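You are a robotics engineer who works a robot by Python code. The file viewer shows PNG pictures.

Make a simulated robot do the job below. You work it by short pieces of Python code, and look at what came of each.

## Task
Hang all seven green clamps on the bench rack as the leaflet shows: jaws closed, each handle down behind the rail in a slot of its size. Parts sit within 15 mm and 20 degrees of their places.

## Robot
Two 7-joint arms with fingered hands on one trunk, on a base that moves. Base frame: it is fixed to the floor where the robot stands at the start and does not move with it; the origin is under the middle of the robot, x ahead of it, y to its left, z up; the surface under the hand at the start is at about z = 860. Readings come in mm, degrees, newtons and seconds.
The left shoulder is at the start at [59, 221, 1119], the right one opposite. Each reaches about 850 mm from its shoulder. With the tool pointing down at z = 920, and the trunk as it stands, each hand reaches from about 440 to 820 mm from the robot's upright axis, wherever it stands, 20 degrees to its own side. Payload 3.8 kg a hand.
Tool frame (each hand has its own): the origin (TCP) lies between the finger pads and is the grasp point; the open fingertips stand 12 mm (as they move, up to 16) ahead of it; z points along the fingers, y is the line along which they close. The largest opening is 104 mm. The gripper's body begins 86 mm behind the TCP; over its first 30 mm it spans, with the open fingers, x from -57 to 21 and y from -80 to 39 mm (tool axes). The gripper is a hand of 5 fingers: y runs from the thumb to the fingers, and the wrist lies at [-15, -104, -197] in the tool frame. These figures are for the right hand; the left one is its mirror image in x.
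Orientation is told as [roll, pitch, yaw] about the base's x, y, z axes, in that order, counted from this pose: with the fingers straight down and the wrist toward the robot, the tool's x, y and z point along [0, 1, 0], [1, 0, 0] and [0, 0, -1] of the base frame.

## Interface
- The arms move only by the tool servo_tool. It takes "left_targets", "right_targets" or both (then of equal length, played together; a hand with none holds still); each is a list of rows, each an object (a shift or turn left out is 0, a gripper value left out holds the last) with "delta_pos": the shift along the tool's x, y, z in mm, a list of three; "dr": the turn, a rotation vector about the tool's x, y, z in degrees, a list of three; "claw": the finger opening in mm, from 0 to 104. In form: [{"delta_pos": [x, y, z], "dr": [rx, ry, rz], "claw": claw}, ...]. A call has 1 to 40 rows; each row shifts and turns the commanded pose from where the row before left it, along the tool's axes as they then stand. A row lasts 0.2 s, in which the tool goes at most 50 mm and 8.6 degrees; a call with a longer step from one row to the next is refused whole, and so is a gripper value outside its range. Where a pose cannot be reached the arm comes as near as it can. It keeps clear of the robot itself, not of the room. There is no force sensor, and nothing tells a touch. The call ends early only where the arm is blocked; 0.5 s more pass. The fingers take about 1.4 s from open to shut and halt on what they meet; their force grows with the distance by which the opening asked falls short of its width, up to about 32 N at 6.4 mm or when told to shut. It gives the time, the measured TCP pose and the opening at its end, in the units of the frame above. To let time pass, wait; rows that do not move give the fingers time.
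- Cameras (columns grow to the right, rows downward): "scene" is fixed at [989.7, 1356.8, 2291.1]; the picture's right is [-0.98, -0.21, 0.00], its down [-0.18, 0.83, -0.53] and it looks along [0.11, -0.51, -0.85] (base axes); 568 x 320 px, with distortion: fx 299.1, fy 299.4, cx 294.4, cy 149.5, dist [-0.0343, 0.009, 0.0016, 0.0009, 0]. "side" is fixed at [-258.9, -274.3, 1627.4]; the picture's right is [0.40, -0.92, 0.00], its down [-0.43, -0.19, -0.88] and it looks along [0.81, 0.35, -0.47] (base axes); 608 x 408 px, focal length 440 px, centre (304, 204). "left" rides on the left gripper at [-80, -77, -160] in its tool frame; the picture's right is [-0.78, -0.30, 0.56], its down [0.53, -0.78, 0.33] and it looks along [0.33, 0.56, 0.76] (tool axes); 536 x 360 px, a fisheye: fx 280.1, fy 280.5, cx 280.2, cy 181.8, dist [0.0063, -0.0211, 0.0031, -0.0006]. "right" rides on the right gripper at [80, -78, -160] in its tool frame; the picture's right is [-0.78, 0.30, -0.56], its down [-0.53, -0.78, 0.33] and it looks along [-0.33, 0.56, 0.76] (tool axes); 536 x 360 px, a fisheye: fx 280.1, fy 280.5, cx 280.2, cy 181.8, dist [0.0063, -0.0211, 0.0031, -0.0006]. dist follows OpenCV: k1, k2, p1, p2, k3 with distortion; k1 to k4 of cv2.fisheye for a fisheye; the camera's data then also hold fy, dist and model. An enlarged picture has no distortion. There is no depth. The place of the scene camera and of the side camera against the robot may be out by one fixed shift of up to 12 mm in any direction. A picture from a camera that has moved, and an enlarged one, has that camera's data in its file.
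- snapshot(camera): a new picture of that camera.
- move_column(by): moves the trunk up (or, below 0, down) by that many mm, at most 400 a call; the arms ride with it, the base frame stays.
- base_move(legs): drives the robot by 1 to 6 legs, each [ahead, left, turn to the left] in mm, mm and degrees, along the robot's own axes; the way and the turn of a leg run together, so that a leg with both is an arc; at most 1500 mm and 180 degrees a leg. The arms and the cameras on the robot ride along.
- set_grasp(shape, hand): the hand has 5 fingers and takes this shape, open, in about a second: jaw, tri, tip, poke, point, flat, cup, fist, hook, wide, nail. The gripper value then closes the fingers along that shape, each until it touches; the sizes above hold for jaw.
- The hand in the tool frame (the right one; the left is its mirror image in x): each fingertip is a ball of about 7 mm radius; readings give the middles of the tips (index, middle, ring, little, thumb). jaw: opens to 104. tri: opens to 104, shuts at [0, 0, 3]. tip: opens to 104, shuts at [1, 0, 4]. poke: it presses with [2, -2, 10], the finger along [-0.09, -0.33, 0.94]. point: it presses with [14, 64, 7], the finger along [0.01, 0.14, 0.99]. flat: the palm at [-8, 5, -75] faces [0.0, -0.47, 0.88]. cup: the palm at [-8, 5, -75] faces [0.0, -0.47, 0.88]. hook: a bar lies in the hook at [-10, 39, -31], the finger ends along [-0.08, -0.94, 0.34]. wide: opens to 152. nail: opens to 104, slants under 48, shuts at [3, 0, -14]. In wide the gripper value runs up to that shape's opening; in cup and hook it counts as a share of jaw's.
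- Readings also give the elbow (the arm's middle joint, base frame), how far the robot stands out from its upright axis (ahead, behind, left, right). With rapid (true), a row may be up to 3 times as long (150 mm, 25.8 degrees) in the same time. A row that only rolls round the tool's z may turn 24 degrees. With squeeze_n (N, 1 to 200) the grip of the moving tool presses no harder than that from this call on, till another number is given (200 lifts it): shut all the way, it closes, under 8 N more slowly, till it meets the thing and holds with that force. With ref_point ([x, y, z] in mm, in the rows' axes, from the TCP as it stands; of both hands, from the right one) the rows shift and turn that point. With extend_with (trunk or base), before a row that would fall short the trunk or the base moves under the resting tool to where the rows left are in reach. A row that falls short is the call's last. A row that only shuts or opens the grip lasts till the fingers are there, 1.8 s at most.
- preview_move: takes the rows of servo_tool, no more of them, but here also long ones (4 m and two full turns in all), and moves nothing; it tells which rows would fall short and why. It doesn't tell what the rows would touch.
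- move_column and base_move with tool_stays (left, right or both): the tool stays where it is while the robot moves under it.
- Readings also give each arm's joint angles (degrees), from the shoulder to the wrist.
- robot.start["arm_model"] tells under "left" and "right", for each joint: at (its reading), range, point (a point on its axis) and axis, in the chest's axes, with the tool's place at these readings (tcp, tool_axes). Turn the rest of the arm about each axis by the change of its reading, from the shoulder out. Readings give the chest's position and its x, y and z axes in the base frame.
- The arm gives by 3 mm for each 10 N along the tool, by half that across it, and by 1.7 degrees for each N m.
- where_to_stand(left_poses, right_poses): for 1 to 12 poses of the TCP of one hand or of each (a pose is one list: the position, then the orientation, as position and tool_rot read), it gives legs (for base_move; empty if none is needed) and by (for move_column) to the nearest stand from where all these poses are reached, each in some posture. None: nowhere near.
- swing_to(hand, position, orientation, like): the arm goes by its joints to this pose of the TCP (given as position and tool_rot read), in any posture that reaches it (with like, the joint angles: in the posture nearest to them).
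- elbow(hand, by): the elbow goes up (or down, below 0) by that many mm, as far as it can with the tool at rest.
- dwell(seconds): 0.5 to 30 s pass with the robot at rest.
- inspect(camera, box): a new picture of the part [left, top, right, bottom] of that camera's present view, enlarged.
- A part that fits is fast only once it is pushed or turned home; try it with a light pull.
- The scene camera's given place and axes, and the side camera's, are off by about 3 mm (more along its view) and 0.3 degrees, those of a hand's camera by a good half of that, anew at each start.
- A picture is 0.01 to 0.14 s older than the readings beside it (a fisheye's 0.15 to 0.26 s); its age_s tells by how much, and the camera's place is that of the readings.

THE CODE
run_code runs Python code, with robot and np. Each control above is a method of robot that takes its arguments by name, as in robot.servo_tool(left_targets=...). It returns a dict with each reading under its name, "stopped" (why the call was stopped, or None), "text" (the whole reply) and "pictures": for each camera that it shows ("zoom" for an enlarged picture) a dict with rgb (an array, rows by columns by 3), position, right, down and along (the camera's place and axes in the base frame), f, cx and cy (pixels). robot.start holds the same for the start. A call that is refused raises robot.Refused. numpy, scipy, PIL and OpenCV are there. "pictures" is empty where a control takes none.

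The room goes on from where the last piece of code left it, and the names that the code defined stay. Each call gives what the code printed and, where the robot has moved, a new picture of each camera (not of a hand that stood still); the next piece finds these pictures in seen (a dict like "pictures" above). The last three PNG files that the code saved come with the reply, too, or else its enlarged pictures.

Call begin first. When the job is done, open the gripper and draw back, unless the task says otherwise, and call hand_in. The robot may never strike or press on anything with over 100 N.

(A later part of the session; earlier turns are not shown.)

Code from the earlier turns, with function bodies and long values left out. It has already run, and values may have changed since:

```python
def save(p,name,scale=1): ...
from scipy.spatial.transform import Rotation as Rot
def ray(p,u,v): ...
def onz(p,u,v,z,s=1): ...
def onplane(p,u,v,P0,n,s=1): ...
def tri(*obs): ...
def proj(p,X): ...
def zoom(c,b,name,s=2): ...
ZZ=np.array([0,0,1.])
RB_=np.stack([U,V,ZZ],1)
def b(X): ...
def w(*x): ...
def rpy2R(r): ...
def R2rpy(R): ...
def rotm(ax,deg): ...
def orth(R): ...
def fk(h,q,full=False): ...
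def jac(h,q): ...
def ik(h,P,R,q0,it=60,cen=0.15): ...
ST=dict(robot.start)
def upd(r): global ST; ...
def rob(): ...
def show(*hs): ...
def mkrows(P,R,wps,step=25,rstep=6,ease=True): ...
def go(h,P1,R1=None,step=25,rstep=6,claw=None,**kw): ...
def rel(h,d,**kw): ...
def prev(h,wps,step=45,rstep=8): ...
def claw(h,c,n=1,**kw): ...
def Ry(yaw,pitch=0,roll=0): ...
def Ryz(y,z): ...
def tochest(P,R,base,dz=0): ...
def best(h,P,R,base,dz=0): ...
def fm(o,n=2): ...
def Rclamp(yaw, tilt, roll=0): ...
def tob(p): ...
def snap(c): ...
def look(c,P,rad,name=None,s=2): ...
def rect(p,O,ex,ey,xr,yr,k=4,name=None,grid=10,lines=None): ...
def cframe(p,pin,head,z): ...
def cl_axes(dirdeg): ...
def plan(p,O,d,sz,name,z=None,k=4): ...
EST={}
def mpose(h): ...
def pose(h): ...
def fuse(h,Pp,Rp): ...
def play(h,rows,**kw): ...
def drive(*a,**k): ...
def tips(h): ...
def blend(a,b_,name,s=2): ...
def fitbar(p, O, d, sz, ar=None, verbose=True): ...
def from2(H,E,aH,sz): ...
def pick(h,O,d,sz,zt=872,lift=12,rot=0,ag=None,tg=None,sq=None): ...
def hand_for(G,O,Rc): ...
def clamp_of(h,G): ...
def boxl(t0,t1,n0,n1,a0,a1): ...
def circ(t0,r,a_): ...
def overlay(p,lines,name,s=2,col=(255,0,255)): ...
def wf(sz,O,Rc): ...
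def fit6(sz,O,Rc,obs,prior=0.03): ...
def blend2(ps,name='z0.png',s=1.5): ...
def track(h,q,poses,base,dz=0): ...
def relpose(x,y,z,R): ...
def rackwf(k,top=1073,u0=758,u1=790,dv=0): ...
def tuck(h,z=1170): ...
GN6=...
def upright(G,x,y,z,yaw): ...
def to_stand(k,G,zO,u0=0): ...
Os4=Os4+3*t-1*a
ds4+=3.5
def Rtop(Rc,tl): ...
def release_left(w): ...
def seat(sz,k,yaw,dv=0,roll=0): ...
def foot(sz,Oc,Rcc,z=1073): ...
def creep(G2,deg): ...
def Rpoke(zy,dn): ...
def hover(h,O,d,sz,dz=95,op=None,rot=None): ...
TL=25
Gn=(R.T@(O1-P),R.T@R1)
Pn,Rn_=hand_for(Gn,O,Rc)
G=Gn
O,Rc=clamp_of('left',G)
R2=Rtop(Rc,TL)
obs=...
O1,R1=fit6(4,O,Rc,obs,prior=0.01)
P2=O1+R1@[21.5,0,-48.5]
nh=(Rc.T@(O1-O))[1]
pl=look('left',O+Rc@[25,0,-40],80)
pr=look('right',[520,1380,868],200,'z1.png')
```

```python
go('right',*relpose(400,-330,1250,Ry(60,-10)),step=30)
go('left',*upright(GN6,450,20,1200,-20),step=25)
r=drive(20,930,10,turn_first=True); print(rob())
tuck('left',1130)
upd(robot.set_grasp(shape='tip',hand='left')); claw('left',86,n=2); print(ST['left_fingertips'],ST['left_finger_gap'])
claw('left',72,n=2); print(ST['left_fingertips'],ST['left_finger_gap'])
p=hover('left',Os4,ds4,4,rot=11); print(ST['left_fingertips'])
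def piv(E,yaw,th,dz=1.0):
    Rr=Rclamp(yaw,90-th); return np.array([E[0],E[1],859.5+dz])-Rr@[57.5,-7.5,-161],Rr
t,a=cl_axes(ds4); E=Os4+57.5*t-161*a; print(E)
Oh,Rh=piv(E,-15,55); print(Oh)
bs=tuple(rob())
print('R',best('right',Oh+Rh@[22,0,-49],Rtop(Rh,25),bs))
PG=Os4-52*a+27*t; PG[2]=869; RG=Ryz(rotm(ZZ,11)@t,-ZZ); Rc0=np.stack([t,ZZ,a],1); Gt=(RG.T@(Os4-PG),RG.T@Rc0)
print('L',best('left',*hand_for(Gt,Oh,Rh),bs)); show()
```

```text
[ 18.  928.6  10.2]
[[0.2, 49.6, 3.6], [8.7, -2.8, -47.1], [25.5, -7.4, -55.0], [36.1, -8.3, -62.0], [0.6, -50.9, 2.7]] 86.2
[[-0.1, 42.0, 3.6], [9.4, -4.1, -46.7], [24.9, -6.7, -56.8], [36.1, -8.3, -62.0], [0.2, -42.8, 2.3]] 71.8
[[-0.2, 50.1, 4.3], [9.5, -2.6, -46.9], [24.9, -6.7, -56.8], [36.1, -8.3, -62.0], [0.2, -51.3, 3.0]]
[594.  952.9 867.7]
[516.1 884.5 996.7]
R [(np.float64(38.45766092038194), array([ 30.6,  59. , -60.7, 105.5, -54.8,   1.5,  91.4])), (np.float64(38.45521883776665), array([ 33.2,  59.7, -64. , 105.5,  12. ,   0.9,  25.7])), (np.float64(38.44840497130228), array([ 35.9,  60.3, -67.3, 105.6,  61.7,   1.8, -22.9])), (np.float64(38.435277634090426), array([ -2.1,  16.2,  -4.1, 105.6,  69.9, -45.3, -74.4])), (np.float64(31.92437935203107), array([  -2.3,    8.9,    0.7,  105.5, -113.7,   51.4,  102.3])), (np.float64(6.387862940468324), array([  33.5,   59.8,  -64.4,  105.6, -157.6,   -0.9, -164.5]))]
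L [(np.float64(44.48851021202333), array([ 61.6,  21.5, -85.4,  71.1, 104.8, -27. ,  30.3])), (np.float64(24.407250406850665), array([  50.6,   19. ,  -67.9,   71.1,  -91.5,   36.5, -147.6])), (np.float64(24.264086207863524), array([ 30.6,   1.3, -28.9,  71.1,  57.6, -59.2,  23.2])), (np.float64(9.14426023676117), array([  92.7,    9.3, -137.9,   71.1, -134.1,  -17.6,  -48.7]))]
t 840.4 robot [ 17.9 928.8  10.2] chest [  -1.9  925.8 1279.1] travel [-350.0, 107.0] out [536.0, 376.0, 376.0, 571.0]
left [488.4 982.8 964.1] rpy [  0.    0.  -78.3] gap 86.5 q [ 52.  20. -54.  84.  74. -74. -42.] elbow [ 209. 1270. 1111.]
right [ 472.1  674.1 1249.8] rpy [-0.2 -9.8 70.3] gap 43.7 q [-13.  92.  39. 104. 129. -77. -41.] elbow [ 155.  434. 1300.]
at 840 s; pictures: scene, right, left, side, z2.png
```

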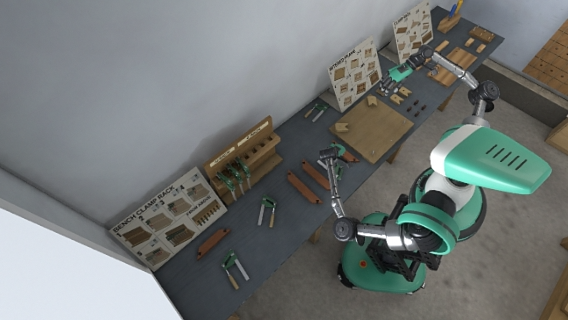

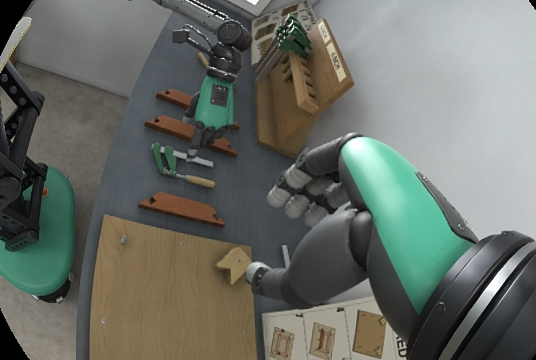

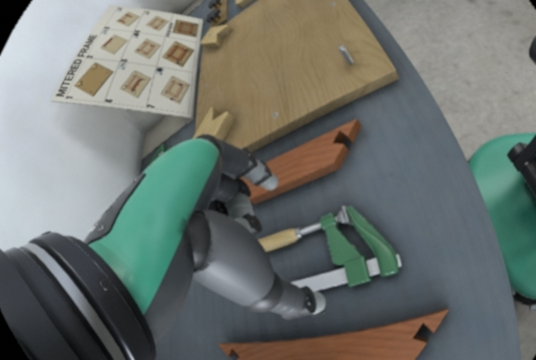

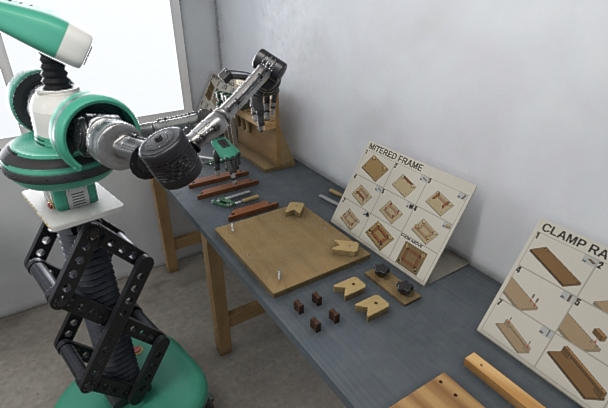

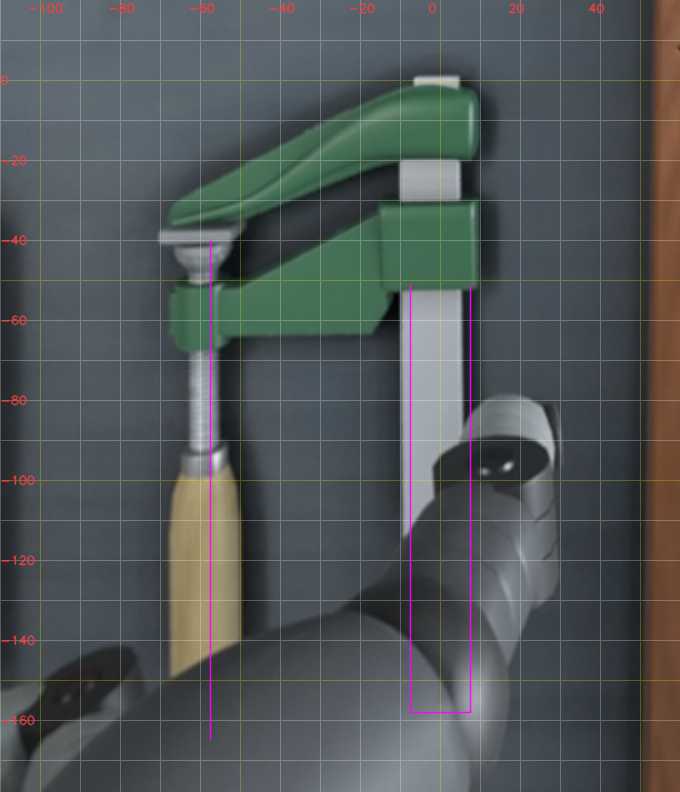

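```python
Os4=Os4+2*t+0.7*a; Os4[2]=866.5
def pinch4(h,O,d,sq=18,rot=7,zt=868.8):
    t,a=cl_axes(d); PG=O-52*a+27*t; PG[2]=zt; RG=Ryz(rotm(ZZ,rot)@t,-ZZ)
    go(h,PG+[0,0,25],RG,step=20); go(h,PG+[0,0,16],RG,step=6); go(h,PG,RG,step=3); print(pose(h)[0]-PG,tips(h))
    claw(h,76,n=1,squeeze_n=sq); claw(h,50,n=4); print(tips(h))
    P,R=pose(h); Rc=np.stack([t,ZZ,a],1); return (R.T@(O-P),R.T@Rc), O+57.5*t-161*a
def pivot(h,G,E,seq,dz=1.5,rs=3.5):
    # seq: list of (yaw,theta) from the present one on
    wps=[]
    for (y0,t0),(y1,t1) in zip(seq[:-1],seq[1:]):
        n=int(np.ceil(np.hypot(y1-y0,t1-t0)/rs))
        for s in np.linspace(0,1,n+1)[1:]: wps.append(hand_for(G,*piv(E,y0+(y1-y0)*s,t0+(t1-t0)*s,dz)))
    P,R=pose(h); return play(h,mkrows(P,R,wps,50,8,ease=False))
G,E=pinch4('left',Os4,ds4); y0=ds4+90-360; p0=snap('left')
pivot('left',G,E,[(y0,0),(y0,20)],rs=2); print(tips('left')); p1=snap('left')
upd(robot.dwell(seconds=10)); print(tips('left')); p2=snap('left')
blend2([p0,p1,p2],'z0.png',1.5)
Oc,Rcc=clamp_of('left',G); pr=look('right',Oc+Rcc@[25,0,-80],100); overlay(pr,wf(4,Oc,Rcc),'z1.png')
```

```text
[-0.2 -0.3  0.2] gap 86.6 idx [-0.2, 50.1, 4.3] mid [9.5, -2.6, -46.9] th [0.2, -51.3, 3.0]
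gap 75.0 idx [0.7, 42.6, 3.4] mid [9.5, -2.5, -58.5] th [-0.1, -43.0, 3.9]
gap 74.4 idx [0.7, 42.6, 3.4] mid [9.2, -2.0, -57.7] th [-1.0, -43.7, 2.7]
gap 74.3 idx [0.7, 42.6, 3.4] mid [9.2, -2.0, -57.7] th [-1.0, -43.7, 2.7]
at 859 s; pictures: scene, left, side, z0.png, z1.png
```

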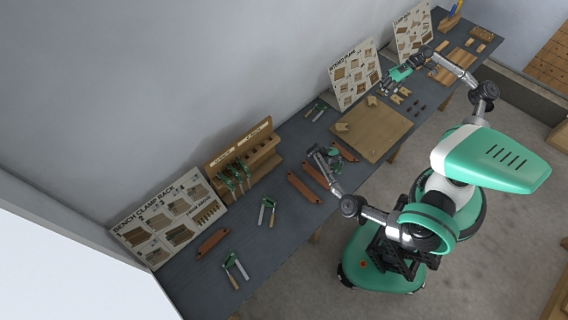

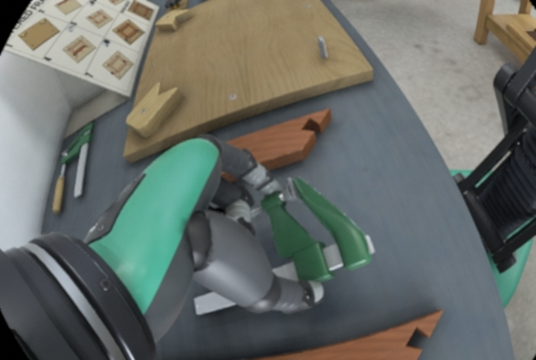

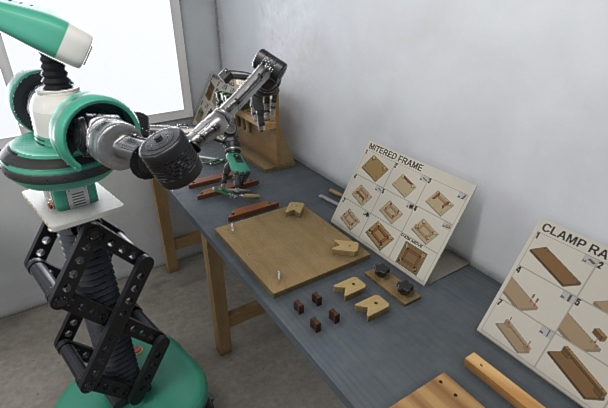

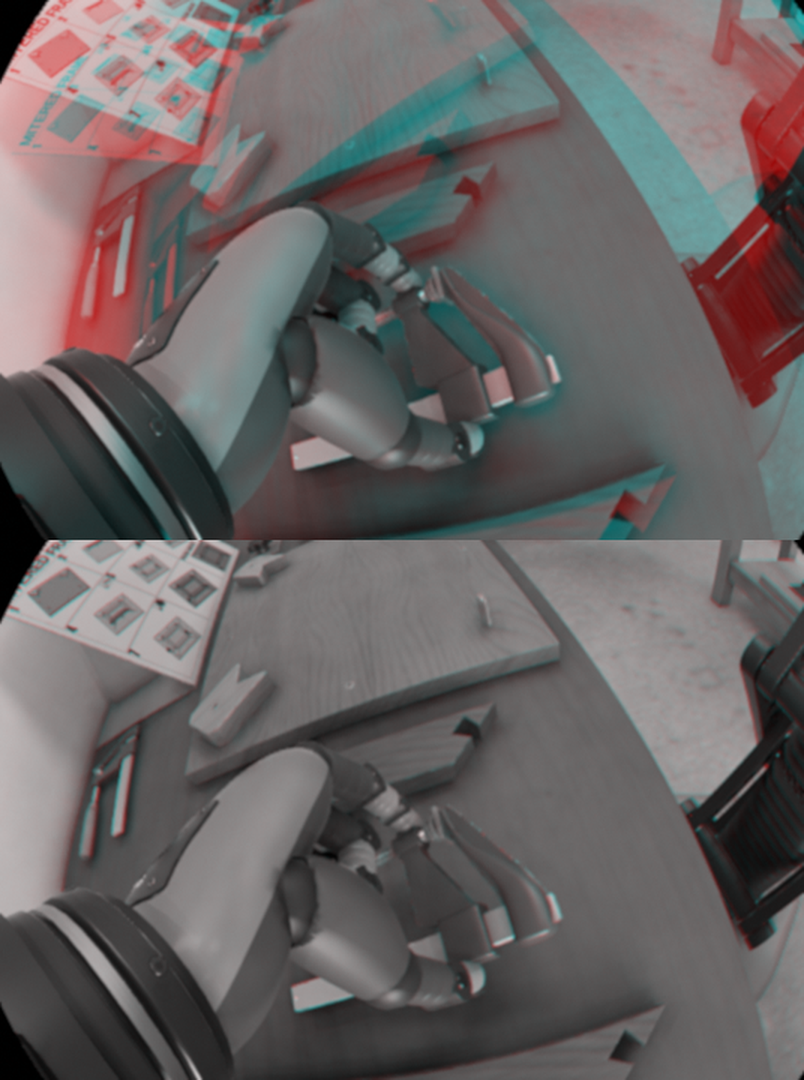

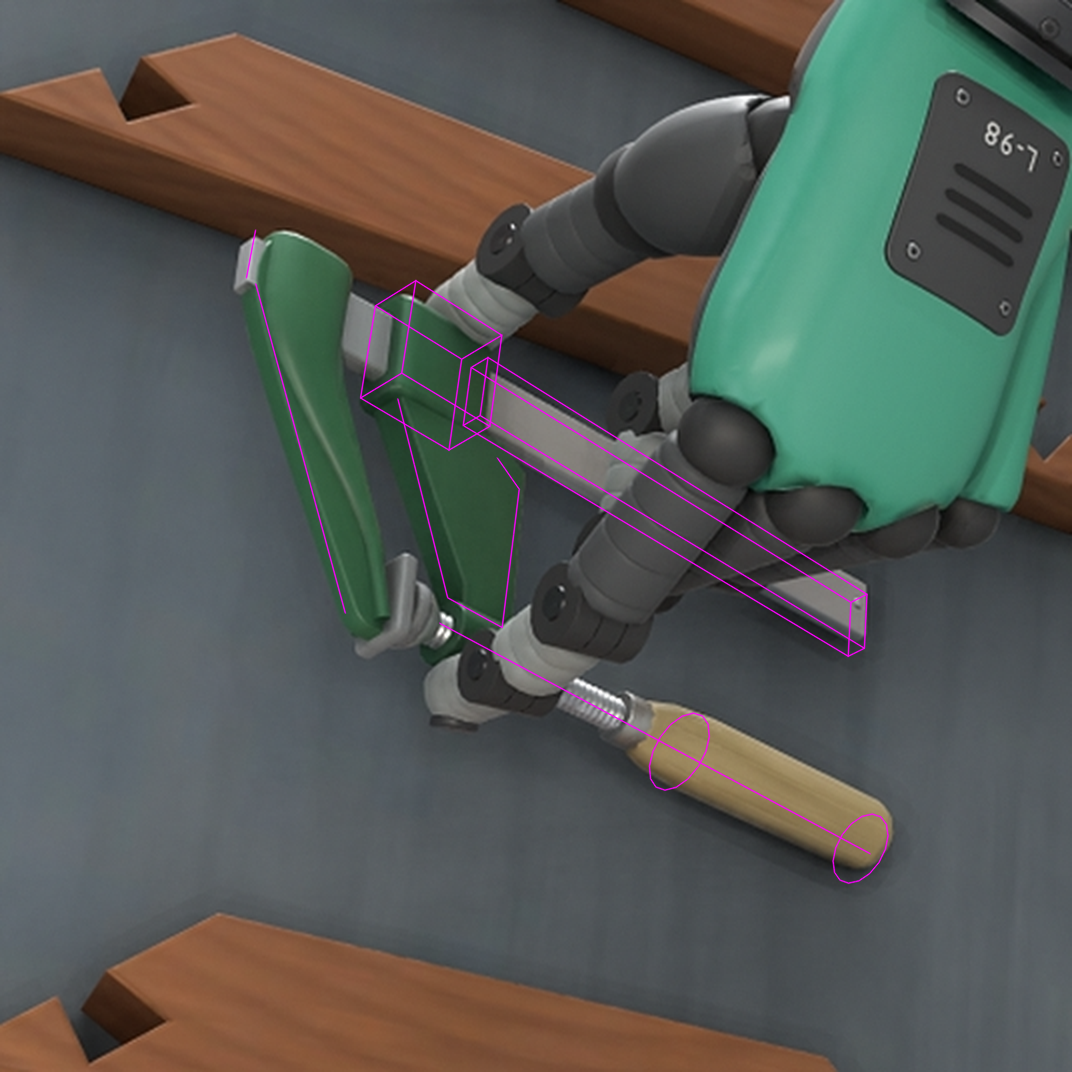

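```python
pivot('left',G,E,[(y0,20),(y0+10,45),(-15,55)]); print(tips('left'))
O,Rc=clamp_of('left',G); TL=25; R2=Rtop(Rc,TL); P2=O+Rc@[22,0,-49]
claw('right',38,n=1)
print(prev('right',[(P2-150*R2[:,2]+[0,0,30],R2),(P2-75*R2[:,2],R2),(P2,R2)]))
go('right',P2-150*R2[:,2]+[0,0,30],R2,step=25); go('right',P2-80*R2[:,2]+Rc@[0,-8,0],R2,step=15); upd(robot.dwell(seconds=0.5)); print(tips('left'))
pl=look('left',O+Rc@[25,0,-50],90); pr=look('right',O+Rc@[25,0,-70],80)
overlay(pl,wf(4,O,Rc),'z0.png'); overlay(pr,wf(4,O,Rc),'z1.png'); show()
```

```text
gap 74.2 idx [0.7, 42.6, 3.4] mid [9.2, -2.0, -57.7] th [0.0, -43.4, 2.4]
right hand would fall short: row 4, 5, 6, 7, 8, 9, 10, 11, 12 (row 4: joint 4 at its end (1 is at the shoulder); short by 19.0 mm and 4.0 degrees; another posture of the arm reaches the last pose; with extend_with the robot looks for a place from which the rows are in reach)
right fingertips at the last pose, as now bent (base frame): [[967.0, 544.0, 942.0], [954.0, 533.0, 946.0], [940.0, 526.0, 952.0], [923.0, 525.0, 962.0], [939.0, 553.0, 898.0]]
  off by [  74.3 -252.6  164.2]
  off by [  21.4 -227.7  232.2]
gap 74.2 idx [0.7, 42.6, 3.4] mid [9.2, -2.0, -57.7] th [0.0, -43.4, 2.4]
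t 864.8 robot [ 17.9 928.8  10.2] chest [  -1.8  925.4 1278.5] travel [-350.0, 107.0] out [643.0, 376.0, 360.0, 579.0]
left [500.  973.8 923. ] rpy [-29.1   3.4 -79.4] gap 74.2 q [ 70. -10. -52.  12.  86. -90. -64.] elbow [ 276. 1124. 1190.]
right [ 447.2  779.5 1181.7] rpy [-13.  -21.6  51.6] gap 37.0 q [-20.  71.  37. 144.  75. -55.   3.] elbow [ 120.  436. 1197.]
at 865 s; pictures: scene, right, left, side, z0.png, z1.png
```

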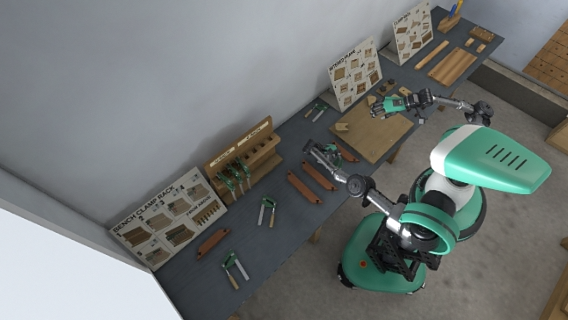

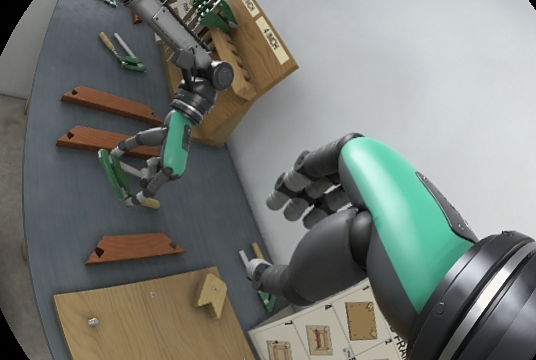

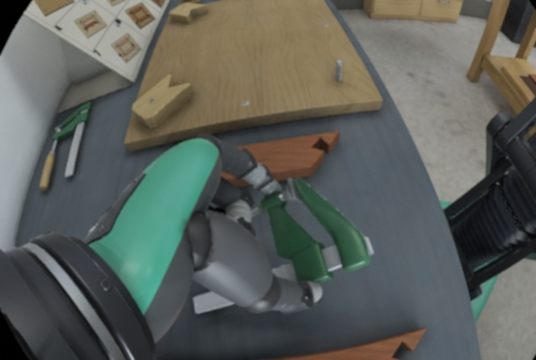

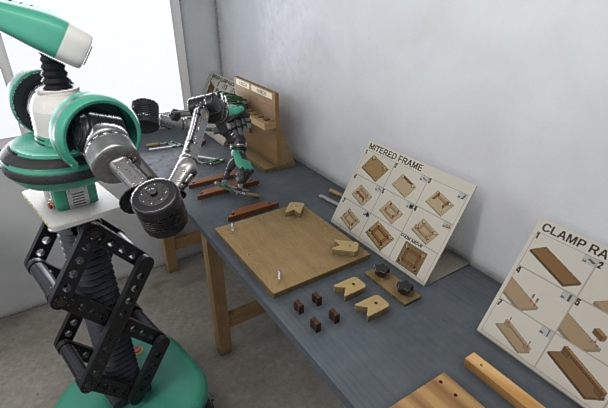

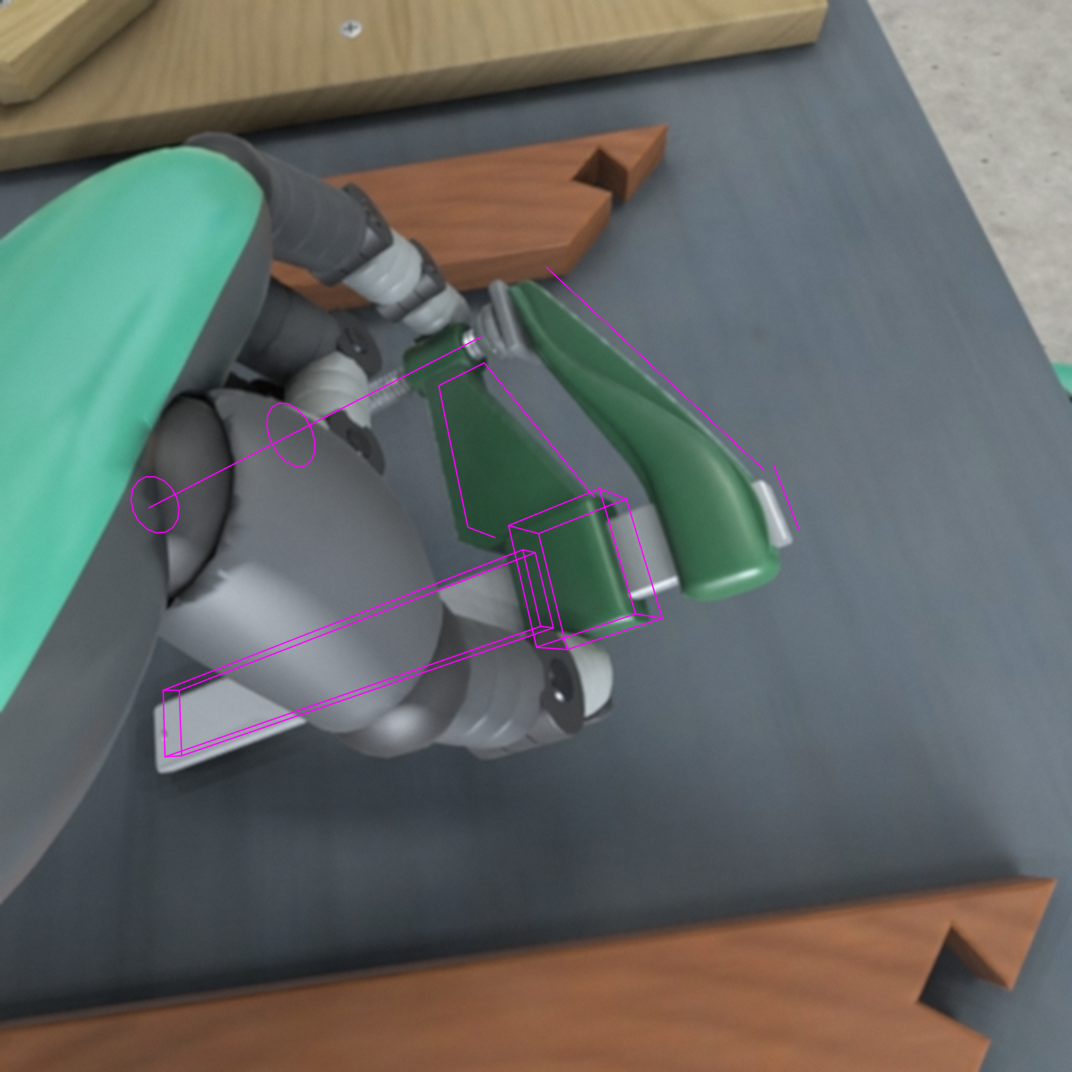

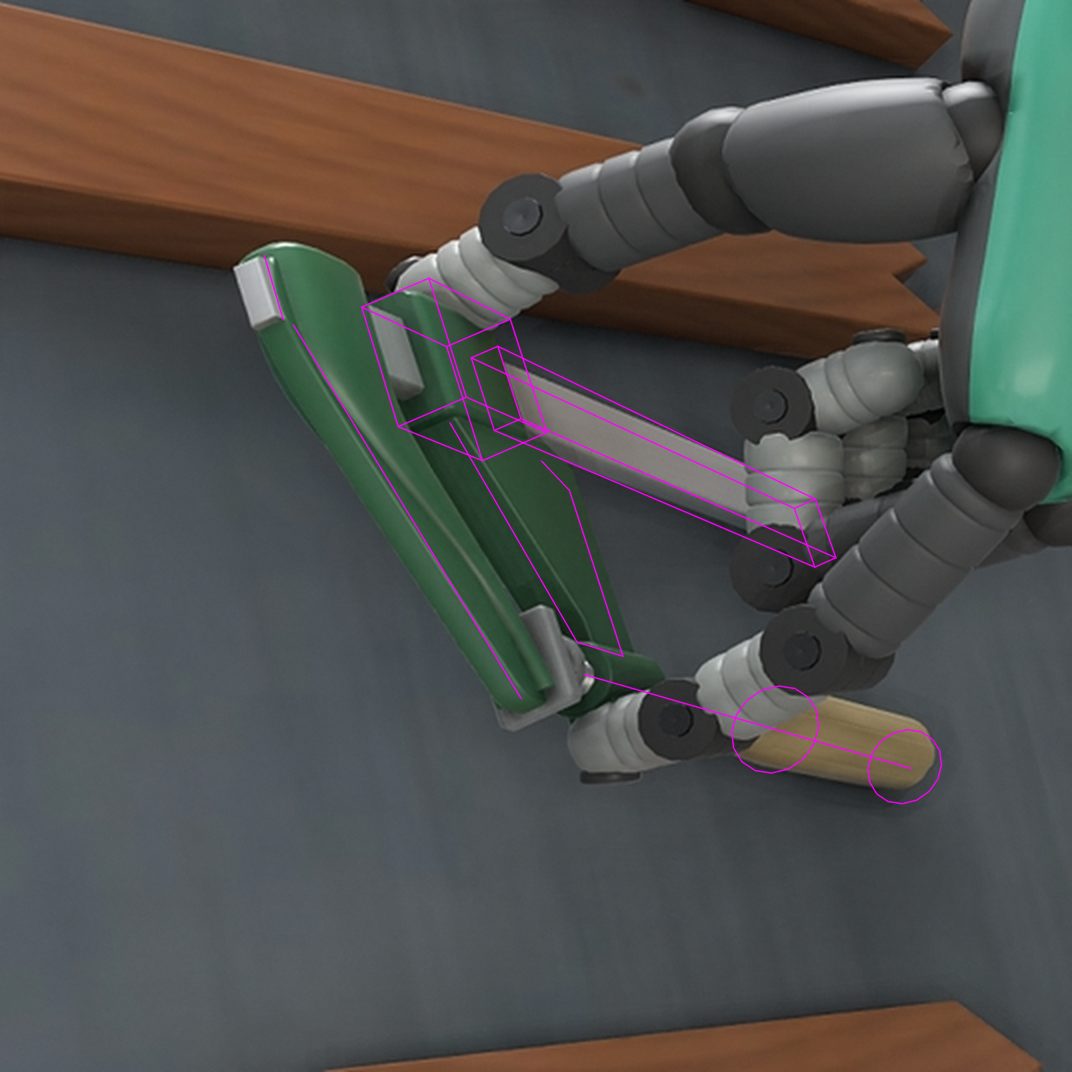

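```python
Oc,Rcc=clamp_of('left',G); yc=np.degrees(np.arctan2(Rcc[1,0],Rcc[0,0])); tc=np.degrees(np.arcsin(Rcc[2,2])); print(yc,tc,Oc+Rcc@[57.5,-7.5,-161],E)
def pivwps(G,E,seq,dz=1.5,rs=3.5):
    wps=[]
    for (y0,t0),(y1,t1) in zip(seq[:-1],seq[1:]):
        n=int(np.ceil(np.hypot(y1-y0,t1-t0)/rs))
        for s in np.linspace(0,1,n+1)[1:]: wps.append(hand_for(G,*piv(E,y0+(y1-y0)*s,t0+(t1-t0)*s,dz)))
    return wps
def pivot(h,G,E,seq,dz=1.5,rs=3.5):
    wps=pivwps(G,E,seq,dz,rs); P,R=pose(h); rows=mkrows(P,R,wps,50,8,ease=False)
    tx=robot.preview_move(**{h+'_targets':rows[:40]})['text']
    if 'every row is in reach' not in tx: print(tx[:400]); raise RuntimeError('reach')
    return play(h,rows)
seq=[(yc,tc),(-70,27),(-45,35),(-15,55)]
print(prev('left',pivwps(G,E,seq))[:300])
Oh,Rh=piv(E,-15,55,1.5); R2=Rtop(Rh,25); P2=Oh+Rh@[22,0,-49]; print(P2,R2rpy(R2))
for W in ([70,0,130],[100,-30,130]):
    print(prev('right',[(np.array([540,740,1200.]),pose('right')[1]),(P2-80*R2[:,2]+W,R2),(P2-80*R2[:,2],R2),(P2,R2)])[:300])
```

```text
-85.55806414316312 29.27305035513439 [591.9 950.6 859.7] [593.3 950.9 866.5]
every row is in reach
left fingertips at the last pose, as now bent (base frame): [[984.0, 428.0, 951.0], [994.0, 497.0, 984.0], [1003.0, 510.0, 975.0], [1009.0, 519.0, 968.0], [923.0, 488.0, 960.0]]
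[544.  903.9 957. ] [-25. -35.  75.]
every row is in reach
right fingertips at the last pose, as now bent (base frame): [[965.0, 480.0, 967.0], [973.0, 466.0, 973.0], [977.0, 453.0, 981.0], [977.0, 440.0, 998.0], [935.0, 447.0, 939.0]]
every row is in reach
right fingertips at the last pose, as now bent (base frame): [[966.0, 480.0, 967.0], [973.0, 466.0, 973.0], [977.0, 453.0, 982.0], [977.0, 441.0, 998.0], [935.0, 447.0, 940.0]]
at 865 s; pictures: scene, side
```

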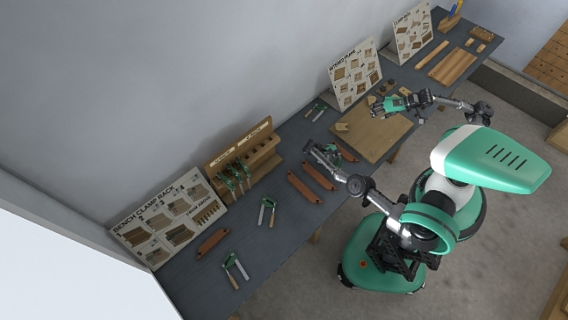

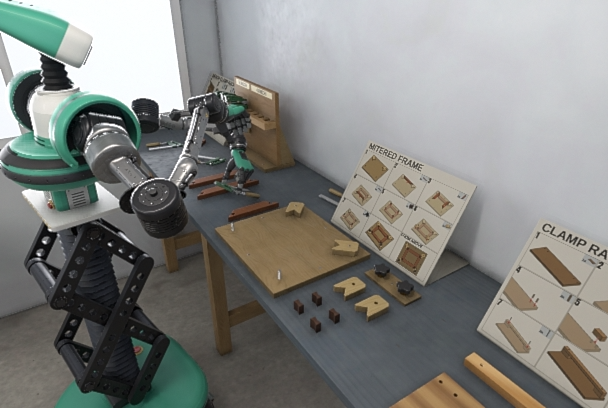

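```python
def GO(h,P,R=None,**kw):
    if not go(h,P,R,**kw): raise RuntimeError('fell short')
GO('right',[540,740,1200.],step=25)
assert pivot('left',G,E,seq,rs=3); print(tips('left'))
O,Rc=clamp_of('left',G); print(O-Oh); R2=Rtop(Rc,25); P2=O+Rc@[22,0,-49]
GO('right',P2-80*R2[:,2]+[70,-10,130],R2,step=20); GO('right',P2-80*R2[:,2]+Rc@[0,-6,0],R2,step=15); upd(robot.dwell(seconds=0.5)); print(tips('left'))
pl=look('left',O+Rc@[25,0,-50],90); pr=look('right',O+Rc@[25,0,-70],80)
overlay(pl,wf(4,O,Rc),'z0.png'); overlay(pr,wf(4,O,Rc),'z1.png'); show()
```

```text
gap 74.3 idx [0.7, 42.6, 3.4] mid [9.2, -2.0, -57.7] th [-0.4, -43.5, 3.1]
[-0.5 -0.2  0.2]
  off by [ 58.1  -2.9 114.7]
Traceback (most recent call last):
  File "code128", line 6, in <module>
    GO('right',P2-80*R2[:,2]+[70,-10,130],R2,step=20); GO('right',P2-80*R2[:,2]+Rc@[0,-6,0],R2,step=15); upd(robot.dwell(seconds=0.5)); print(tips('left'))
                                                       ~~^^^^^^^^^^^^^^^^^^^^^^^^^^^^^^^^^^^^^^^^^^^^^^
  File "code128", line 2, in GO
    if not go(h,P,R,**kw): raise RuntimeError('fell short')
                           ^^^^^^^^^^^^^^^^^^^^^^^^^^^^^^^^
RuntimeError: fell short
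at 876 s; pictures: scene, right, left, side
```

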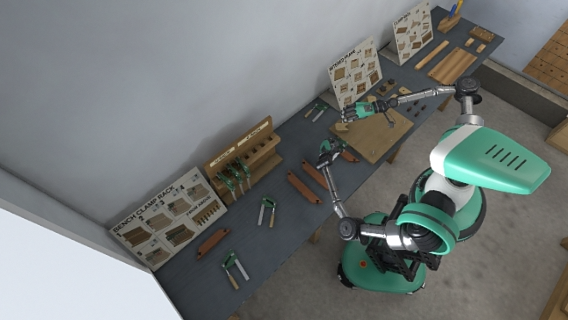

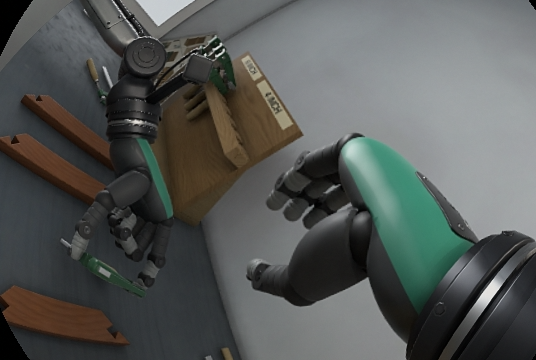

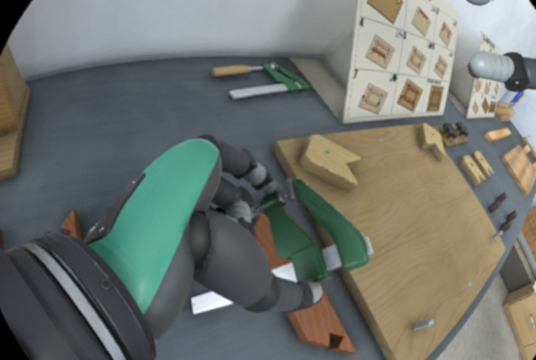

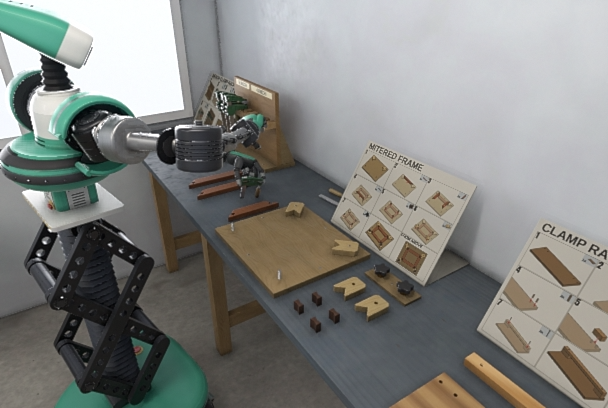

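```python
show('right'); print(ST['text'][-900:])
print(prev('right',[(P2-80*R2[:,2]+Rc@[0,-6,0],R2),(P2,R2)],step=15)[:500])
print([ (j['range']) for j in robot.start['arm_model']['right']['joints']] if 'joints' in robot.start['arm_model']['right'] else robot.start['arm_model']['right'])
```

```text
t 876.0 robot [ 17.9 928.8  10.2] chest [  -1.8  926.2 1277.8] travel [-350.0, 107.0] out [593.0, 376.0, 360.0, 569.0]
right [ 556.8  864.7 1127.8] rpy [-25.  -34.9  74.8] gap 37.3 q [-68. 105.  58. 119. 140.  -2. -73.] elbow [ 224.  460. 1298.]
es: [46.3, 15.7, -54.2, 71.6, 81.6, -43.2, 24.8]
left_elbow: [846.0, 932.6, 1082.5]
right_position: [938.7, 420.3, 1127.8]
right_tool_rot: [-24.9, -34.7, 41.6]
right_finger_gap: 37.3
right_shape: jaw
right_fingertips: [[5.9, 25.9, 3.9], [-11.3, 25.0, 4.5], [-27.0, 26.7, 0.1], [-42.9, 29.0, -12.0], [0.6, -27.4, 2.5]]
right_joint angles: [-67.6, 105.2, 57.7, 118.8, 140.4, -1.9, -73.1]
right_elbow: [439.2, 262.9, 1298.2]
right hand out of reach, approached as far as the arm can: row 3 (row 3: joint 1, 5 at its end (1 is at the shoulder); short by 8.0 mm and 0.0 degrees)
right joints allow a turn about the tool's z of: [40.0, -190.0]
trunk travel left (down, up): [-350.0, 107.0]
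robot x, y, heading: [522.2, 768.3, -22.9]
stands out: [593.0, 376.0, 360.0, 569.0]
chest position: [504.3, 776.9, 1277.8]
chest axes: [[0.9204, -0.3895, -0.0324], [0.3897, 0.9209, 0.0001], [0.0298, -0.0127, 0.9995]]
right hand would fall short: row 2, 3, 4 (row 2: joint 1, 5 at its end (1 is at the shoulder); short by 16.0 mm and 1.0 degrees; another posture of the arm reaches the last pose; with extend_with the robot looks for a place from which the rows are in reach)
right fingertips at the last pose, as now bent (base frame): [[964.0, 478.0, 967.0], [972.0, 464.0, 973.0], [976.0, 451.0, 981.0], [976.0, 439.0, 997.0], [934.0, 445.0, 939.0]]
{'at': [43.55, 64.09, 19.64, 113.89, 70.96, -113.72, 14.55], 'range': [[-66.0, 170.0], [-23.0, 147.0], [-147.0, 147.0], [2.0, 144.0], [-164.0, 164.0], [-115.0, 115.0], [-172.0, 172.0]], 'point': [[39.7, -151.9, 0.2], [39.6, -221.0, 0.2], [66.0, -299.8, -27.5], [141.6, -488.0, -66.5], [188.1, -489.9, 32.1], [257.6, -438.6, 237.7], [297.8, -438.6, 200.2]], 'axis': [[0.0, -1.0, 0.0001], [-0.7245, -0.0001, -0.6892], [0.3011, -0.8995, -0.3165], [-0.8274, -0.4115, 0.3822], [0.3115, 0.23, 0.922], [0.1718, -0.9679, 0.1834], [0.7303, 0.0002, -0.6832]], 'slides': [False, False, False, False, False, False, False], 'tcp': [394.4, -423.6, 61.4], 'tool_axes': [[-0.0002, 1.0, 0.0001], [0.9851, 0.0001, 0.1721], [0.1721, 0.0001, -0.9851]]}
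at 876 s; pictures: scene, side
```

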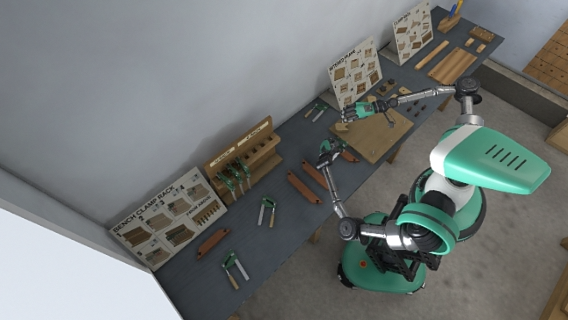

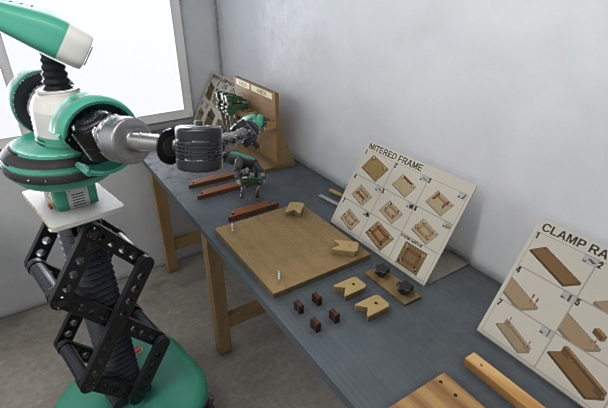

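```python
upd(robot.elbow(hand='right',by=-150)); EST.pop('right',None); show('right')
tx=prev('right',[(P2-80*R2[:,2]+Rc@[0,-6,0],R2),(P2,R2)],step=15); print(tx[:300])
assert 'every row' in tx
GO('right',P2-80*R2[:,2]+Rc@[0,-6,0],R2,step=15); upd(robot.dwell(seconds=0.5)); print(tips('left'))
pl=look('left',O+Rc@[25,0,-50],90); pr=look('right',O+Rc@[25,0,-70],80)
overlay(pl,wf(4,O,Rc),'z0.png'); overlay(pr,wf(4,O,Rc),'z1.png'); show()
```

```text
t 876.7 robot [ 17.9 928.8  10.2] chest [  -1.8  926.1 1277.8] travel [-349.0, 108.0] out [593.0, 376.0, 360.0, 569.0]
right [ 557.3  864.  1128.5] rpy [-24.9 -34.7  74.6] gap 37.3 q [-68. 105.  58. 119. 140.  -2. -73.] elbow [ 225.  463. 1296.]
right hand would fall short: row 2, 3 (row 2: joint 1, 5 at its end (1 is at the shoulder); short by 16.0 mm and 1.0 degrees; another posture of the arm reaches the last pose; with extend_with the robot looks for a place from which the rows are in reach)
right fingertips at the last pose, as now ben
Traceback (most recent call last):
  File "code130", line 3, in <module>
    assert 'every row' in tx
           ^^^^^^^^^^^^^^^^^
AssertionError
at 877 s; pictures: scene, side
```

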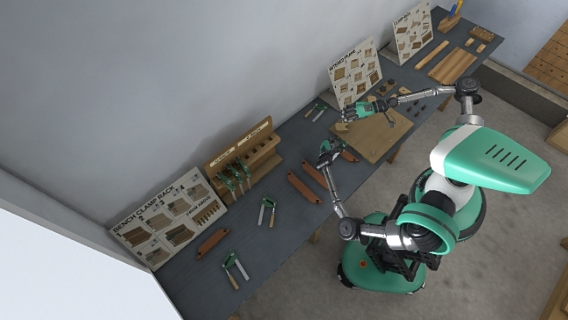

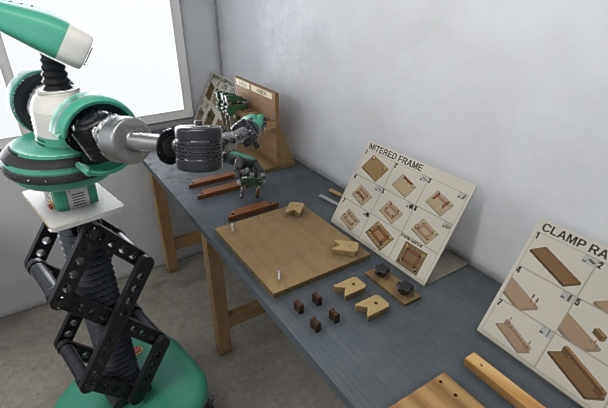

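```python
def swing(h,P,R,like):
    r=upd(robot.swing_to(hand=h,position=[float(x) for x in RB_@np.array(P,float)],orientation=[float(x) for x in R2rpy(RB_@R)],like=[float(x) for x in like])); EST.pop(h,None); return r
print(RB_@pose('right')[0],ST['right_position'])
GO('right',[560,680,1230],Ry(70,-15,-10),step=20,rstep=4); show('right')
Pk,Rk=np.array([540,700,1200.]),Ry(70,-15,-10)
print(best('right',Pk,Rk,tuple(rob())))
swing('right',Pk,Rk,[45,70,-35,115,100,-65,-25]); show('right'); print(tips('left'))
tx=prev('right',[(P2-80*R2[:,2]+[70,-10,130],R2),(P2-80*R2[:,2]+Rc@[0,-6,0],R2),(P2,R2)],step=20); print(tx[:300])
```

```text
[ 938.7  419.4 1128.5] [938.7, 419.4, 1128.5]
t 879.8 robot [ 17.9 928.8  10.2] chest [  -1.9  926.2 1277.8] travel [-349.0, 108.0] out [593.0, 376.0, 360.0, 566.0]
right [ 559.9  680.2 1230.1] rpy [-10. -15.  70.] gap 37.3 q [-31. 100.  45.  95. 134. -59. -56.] elbow [ 180.  446. 1331.]
[(np.float64(40.5871045430606), array([-25.4,  97.1,  32.7, 103.2, -49.4,  53.9, 126.4])), (np.float64(39.4814143179629), array([ 28.4,  67.9,  -3.3, 103.3, 103.1, -75.5, -41.6])), (np.float64(29.041369563710816), array([ 28.8,  56.2,   4.5, 103.2, -86.7,  86. , 139.9])), (np.float64(22.857136403213133), array([ -6.7, 124.1,  -4.8, 103.2,  -6.3,  42. ,  96.8]))]
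t 882.4 robot [ 17.9 928.8  10.2] chest [  -1.8  926.2 1277.9] travel [-349.0, 108.0] out [593.0, 376.0, 360.0, 572.0]
right [ 539.2  699.3 1198.5] rpy [-10.  -14.7  70. ] gap 37.3 q [ 38.  78. -16. 104. 112. -67. -44.] elbow [ 188.  446. 1240.]
gap 74.3 idx [0.7, 42.6, 3.4] mid [9.2, -2.0, -57.7] th [-1.6, -42.5, 2.6]
every row is in reach
right fingertips at the last pose, as now bent (base frame): [[967.0, 480.0, 970.0], [974.0, 466.0, 976.0], [978.0, 452.0, 984.0], [979.0, 440.0, 1000.0], [936.0, 446.0, 942.0]]
at 882 s; pictures: scene, right, side
```

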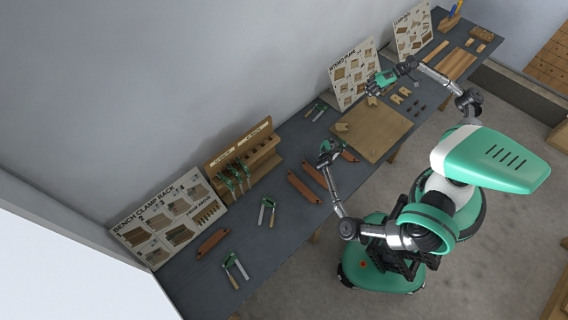

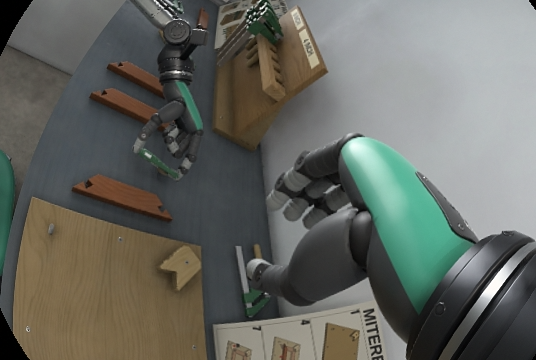

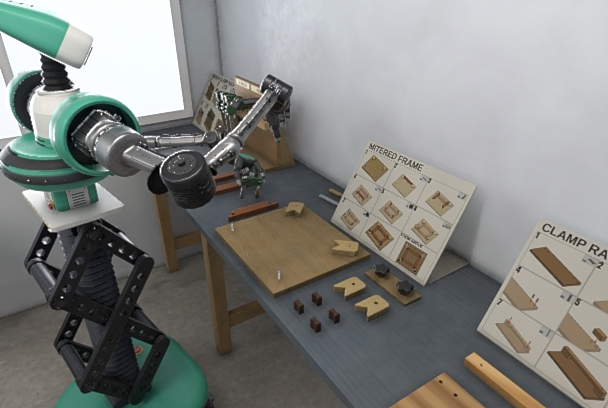

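```python
GO('right',P2-80*R2[:,2]+[60,-20,100],R2,step=22); GO('right',P2-80*R2[:,2]+Rc@[0,-6,0],R2,step=15); upd(robot.dwell(seconds=0.5)); print(tips('left'))
pl=look('left',O+Rc@[25,0,-50],90); pr=look('right',O+Rc@[25,0,-70],80)
overlay(pl,wf(4,O,Rc),'z0.png'); overlay(pr,wf(4,O,Rc),'z1.png'); show()
```

```text
gap 74.3 idx [0.7, 42.6, 3.4] mid [9.2, -2.0, -57.7] th [-1.6, -42.5, 2.6]
t 887.7 robot [ 17.9 928.8  10.2] chest [  -1.5  924.8 1279. ] travel [-349.0, 108.0] out [593.0, 376.0, 360.0, 563.0]
left [549.8 906.8 957.2] rpy [-54.8   5.7 -11. ] gap 74.3 q [ 46.  16. -54.  72.  82. -43.  25.] elbow [ 195. 1240. 1083.]
right [ 499.   867.8 1013.7] rpy [-25.1 -35.   75. ] gap 37.3 q [  8.  67. -30. 123.  77.  -9. -40.] elbow [ 161.  463. 1153.]
at 888 s; pictures: scene, right, side, z0.png, z1.png
```

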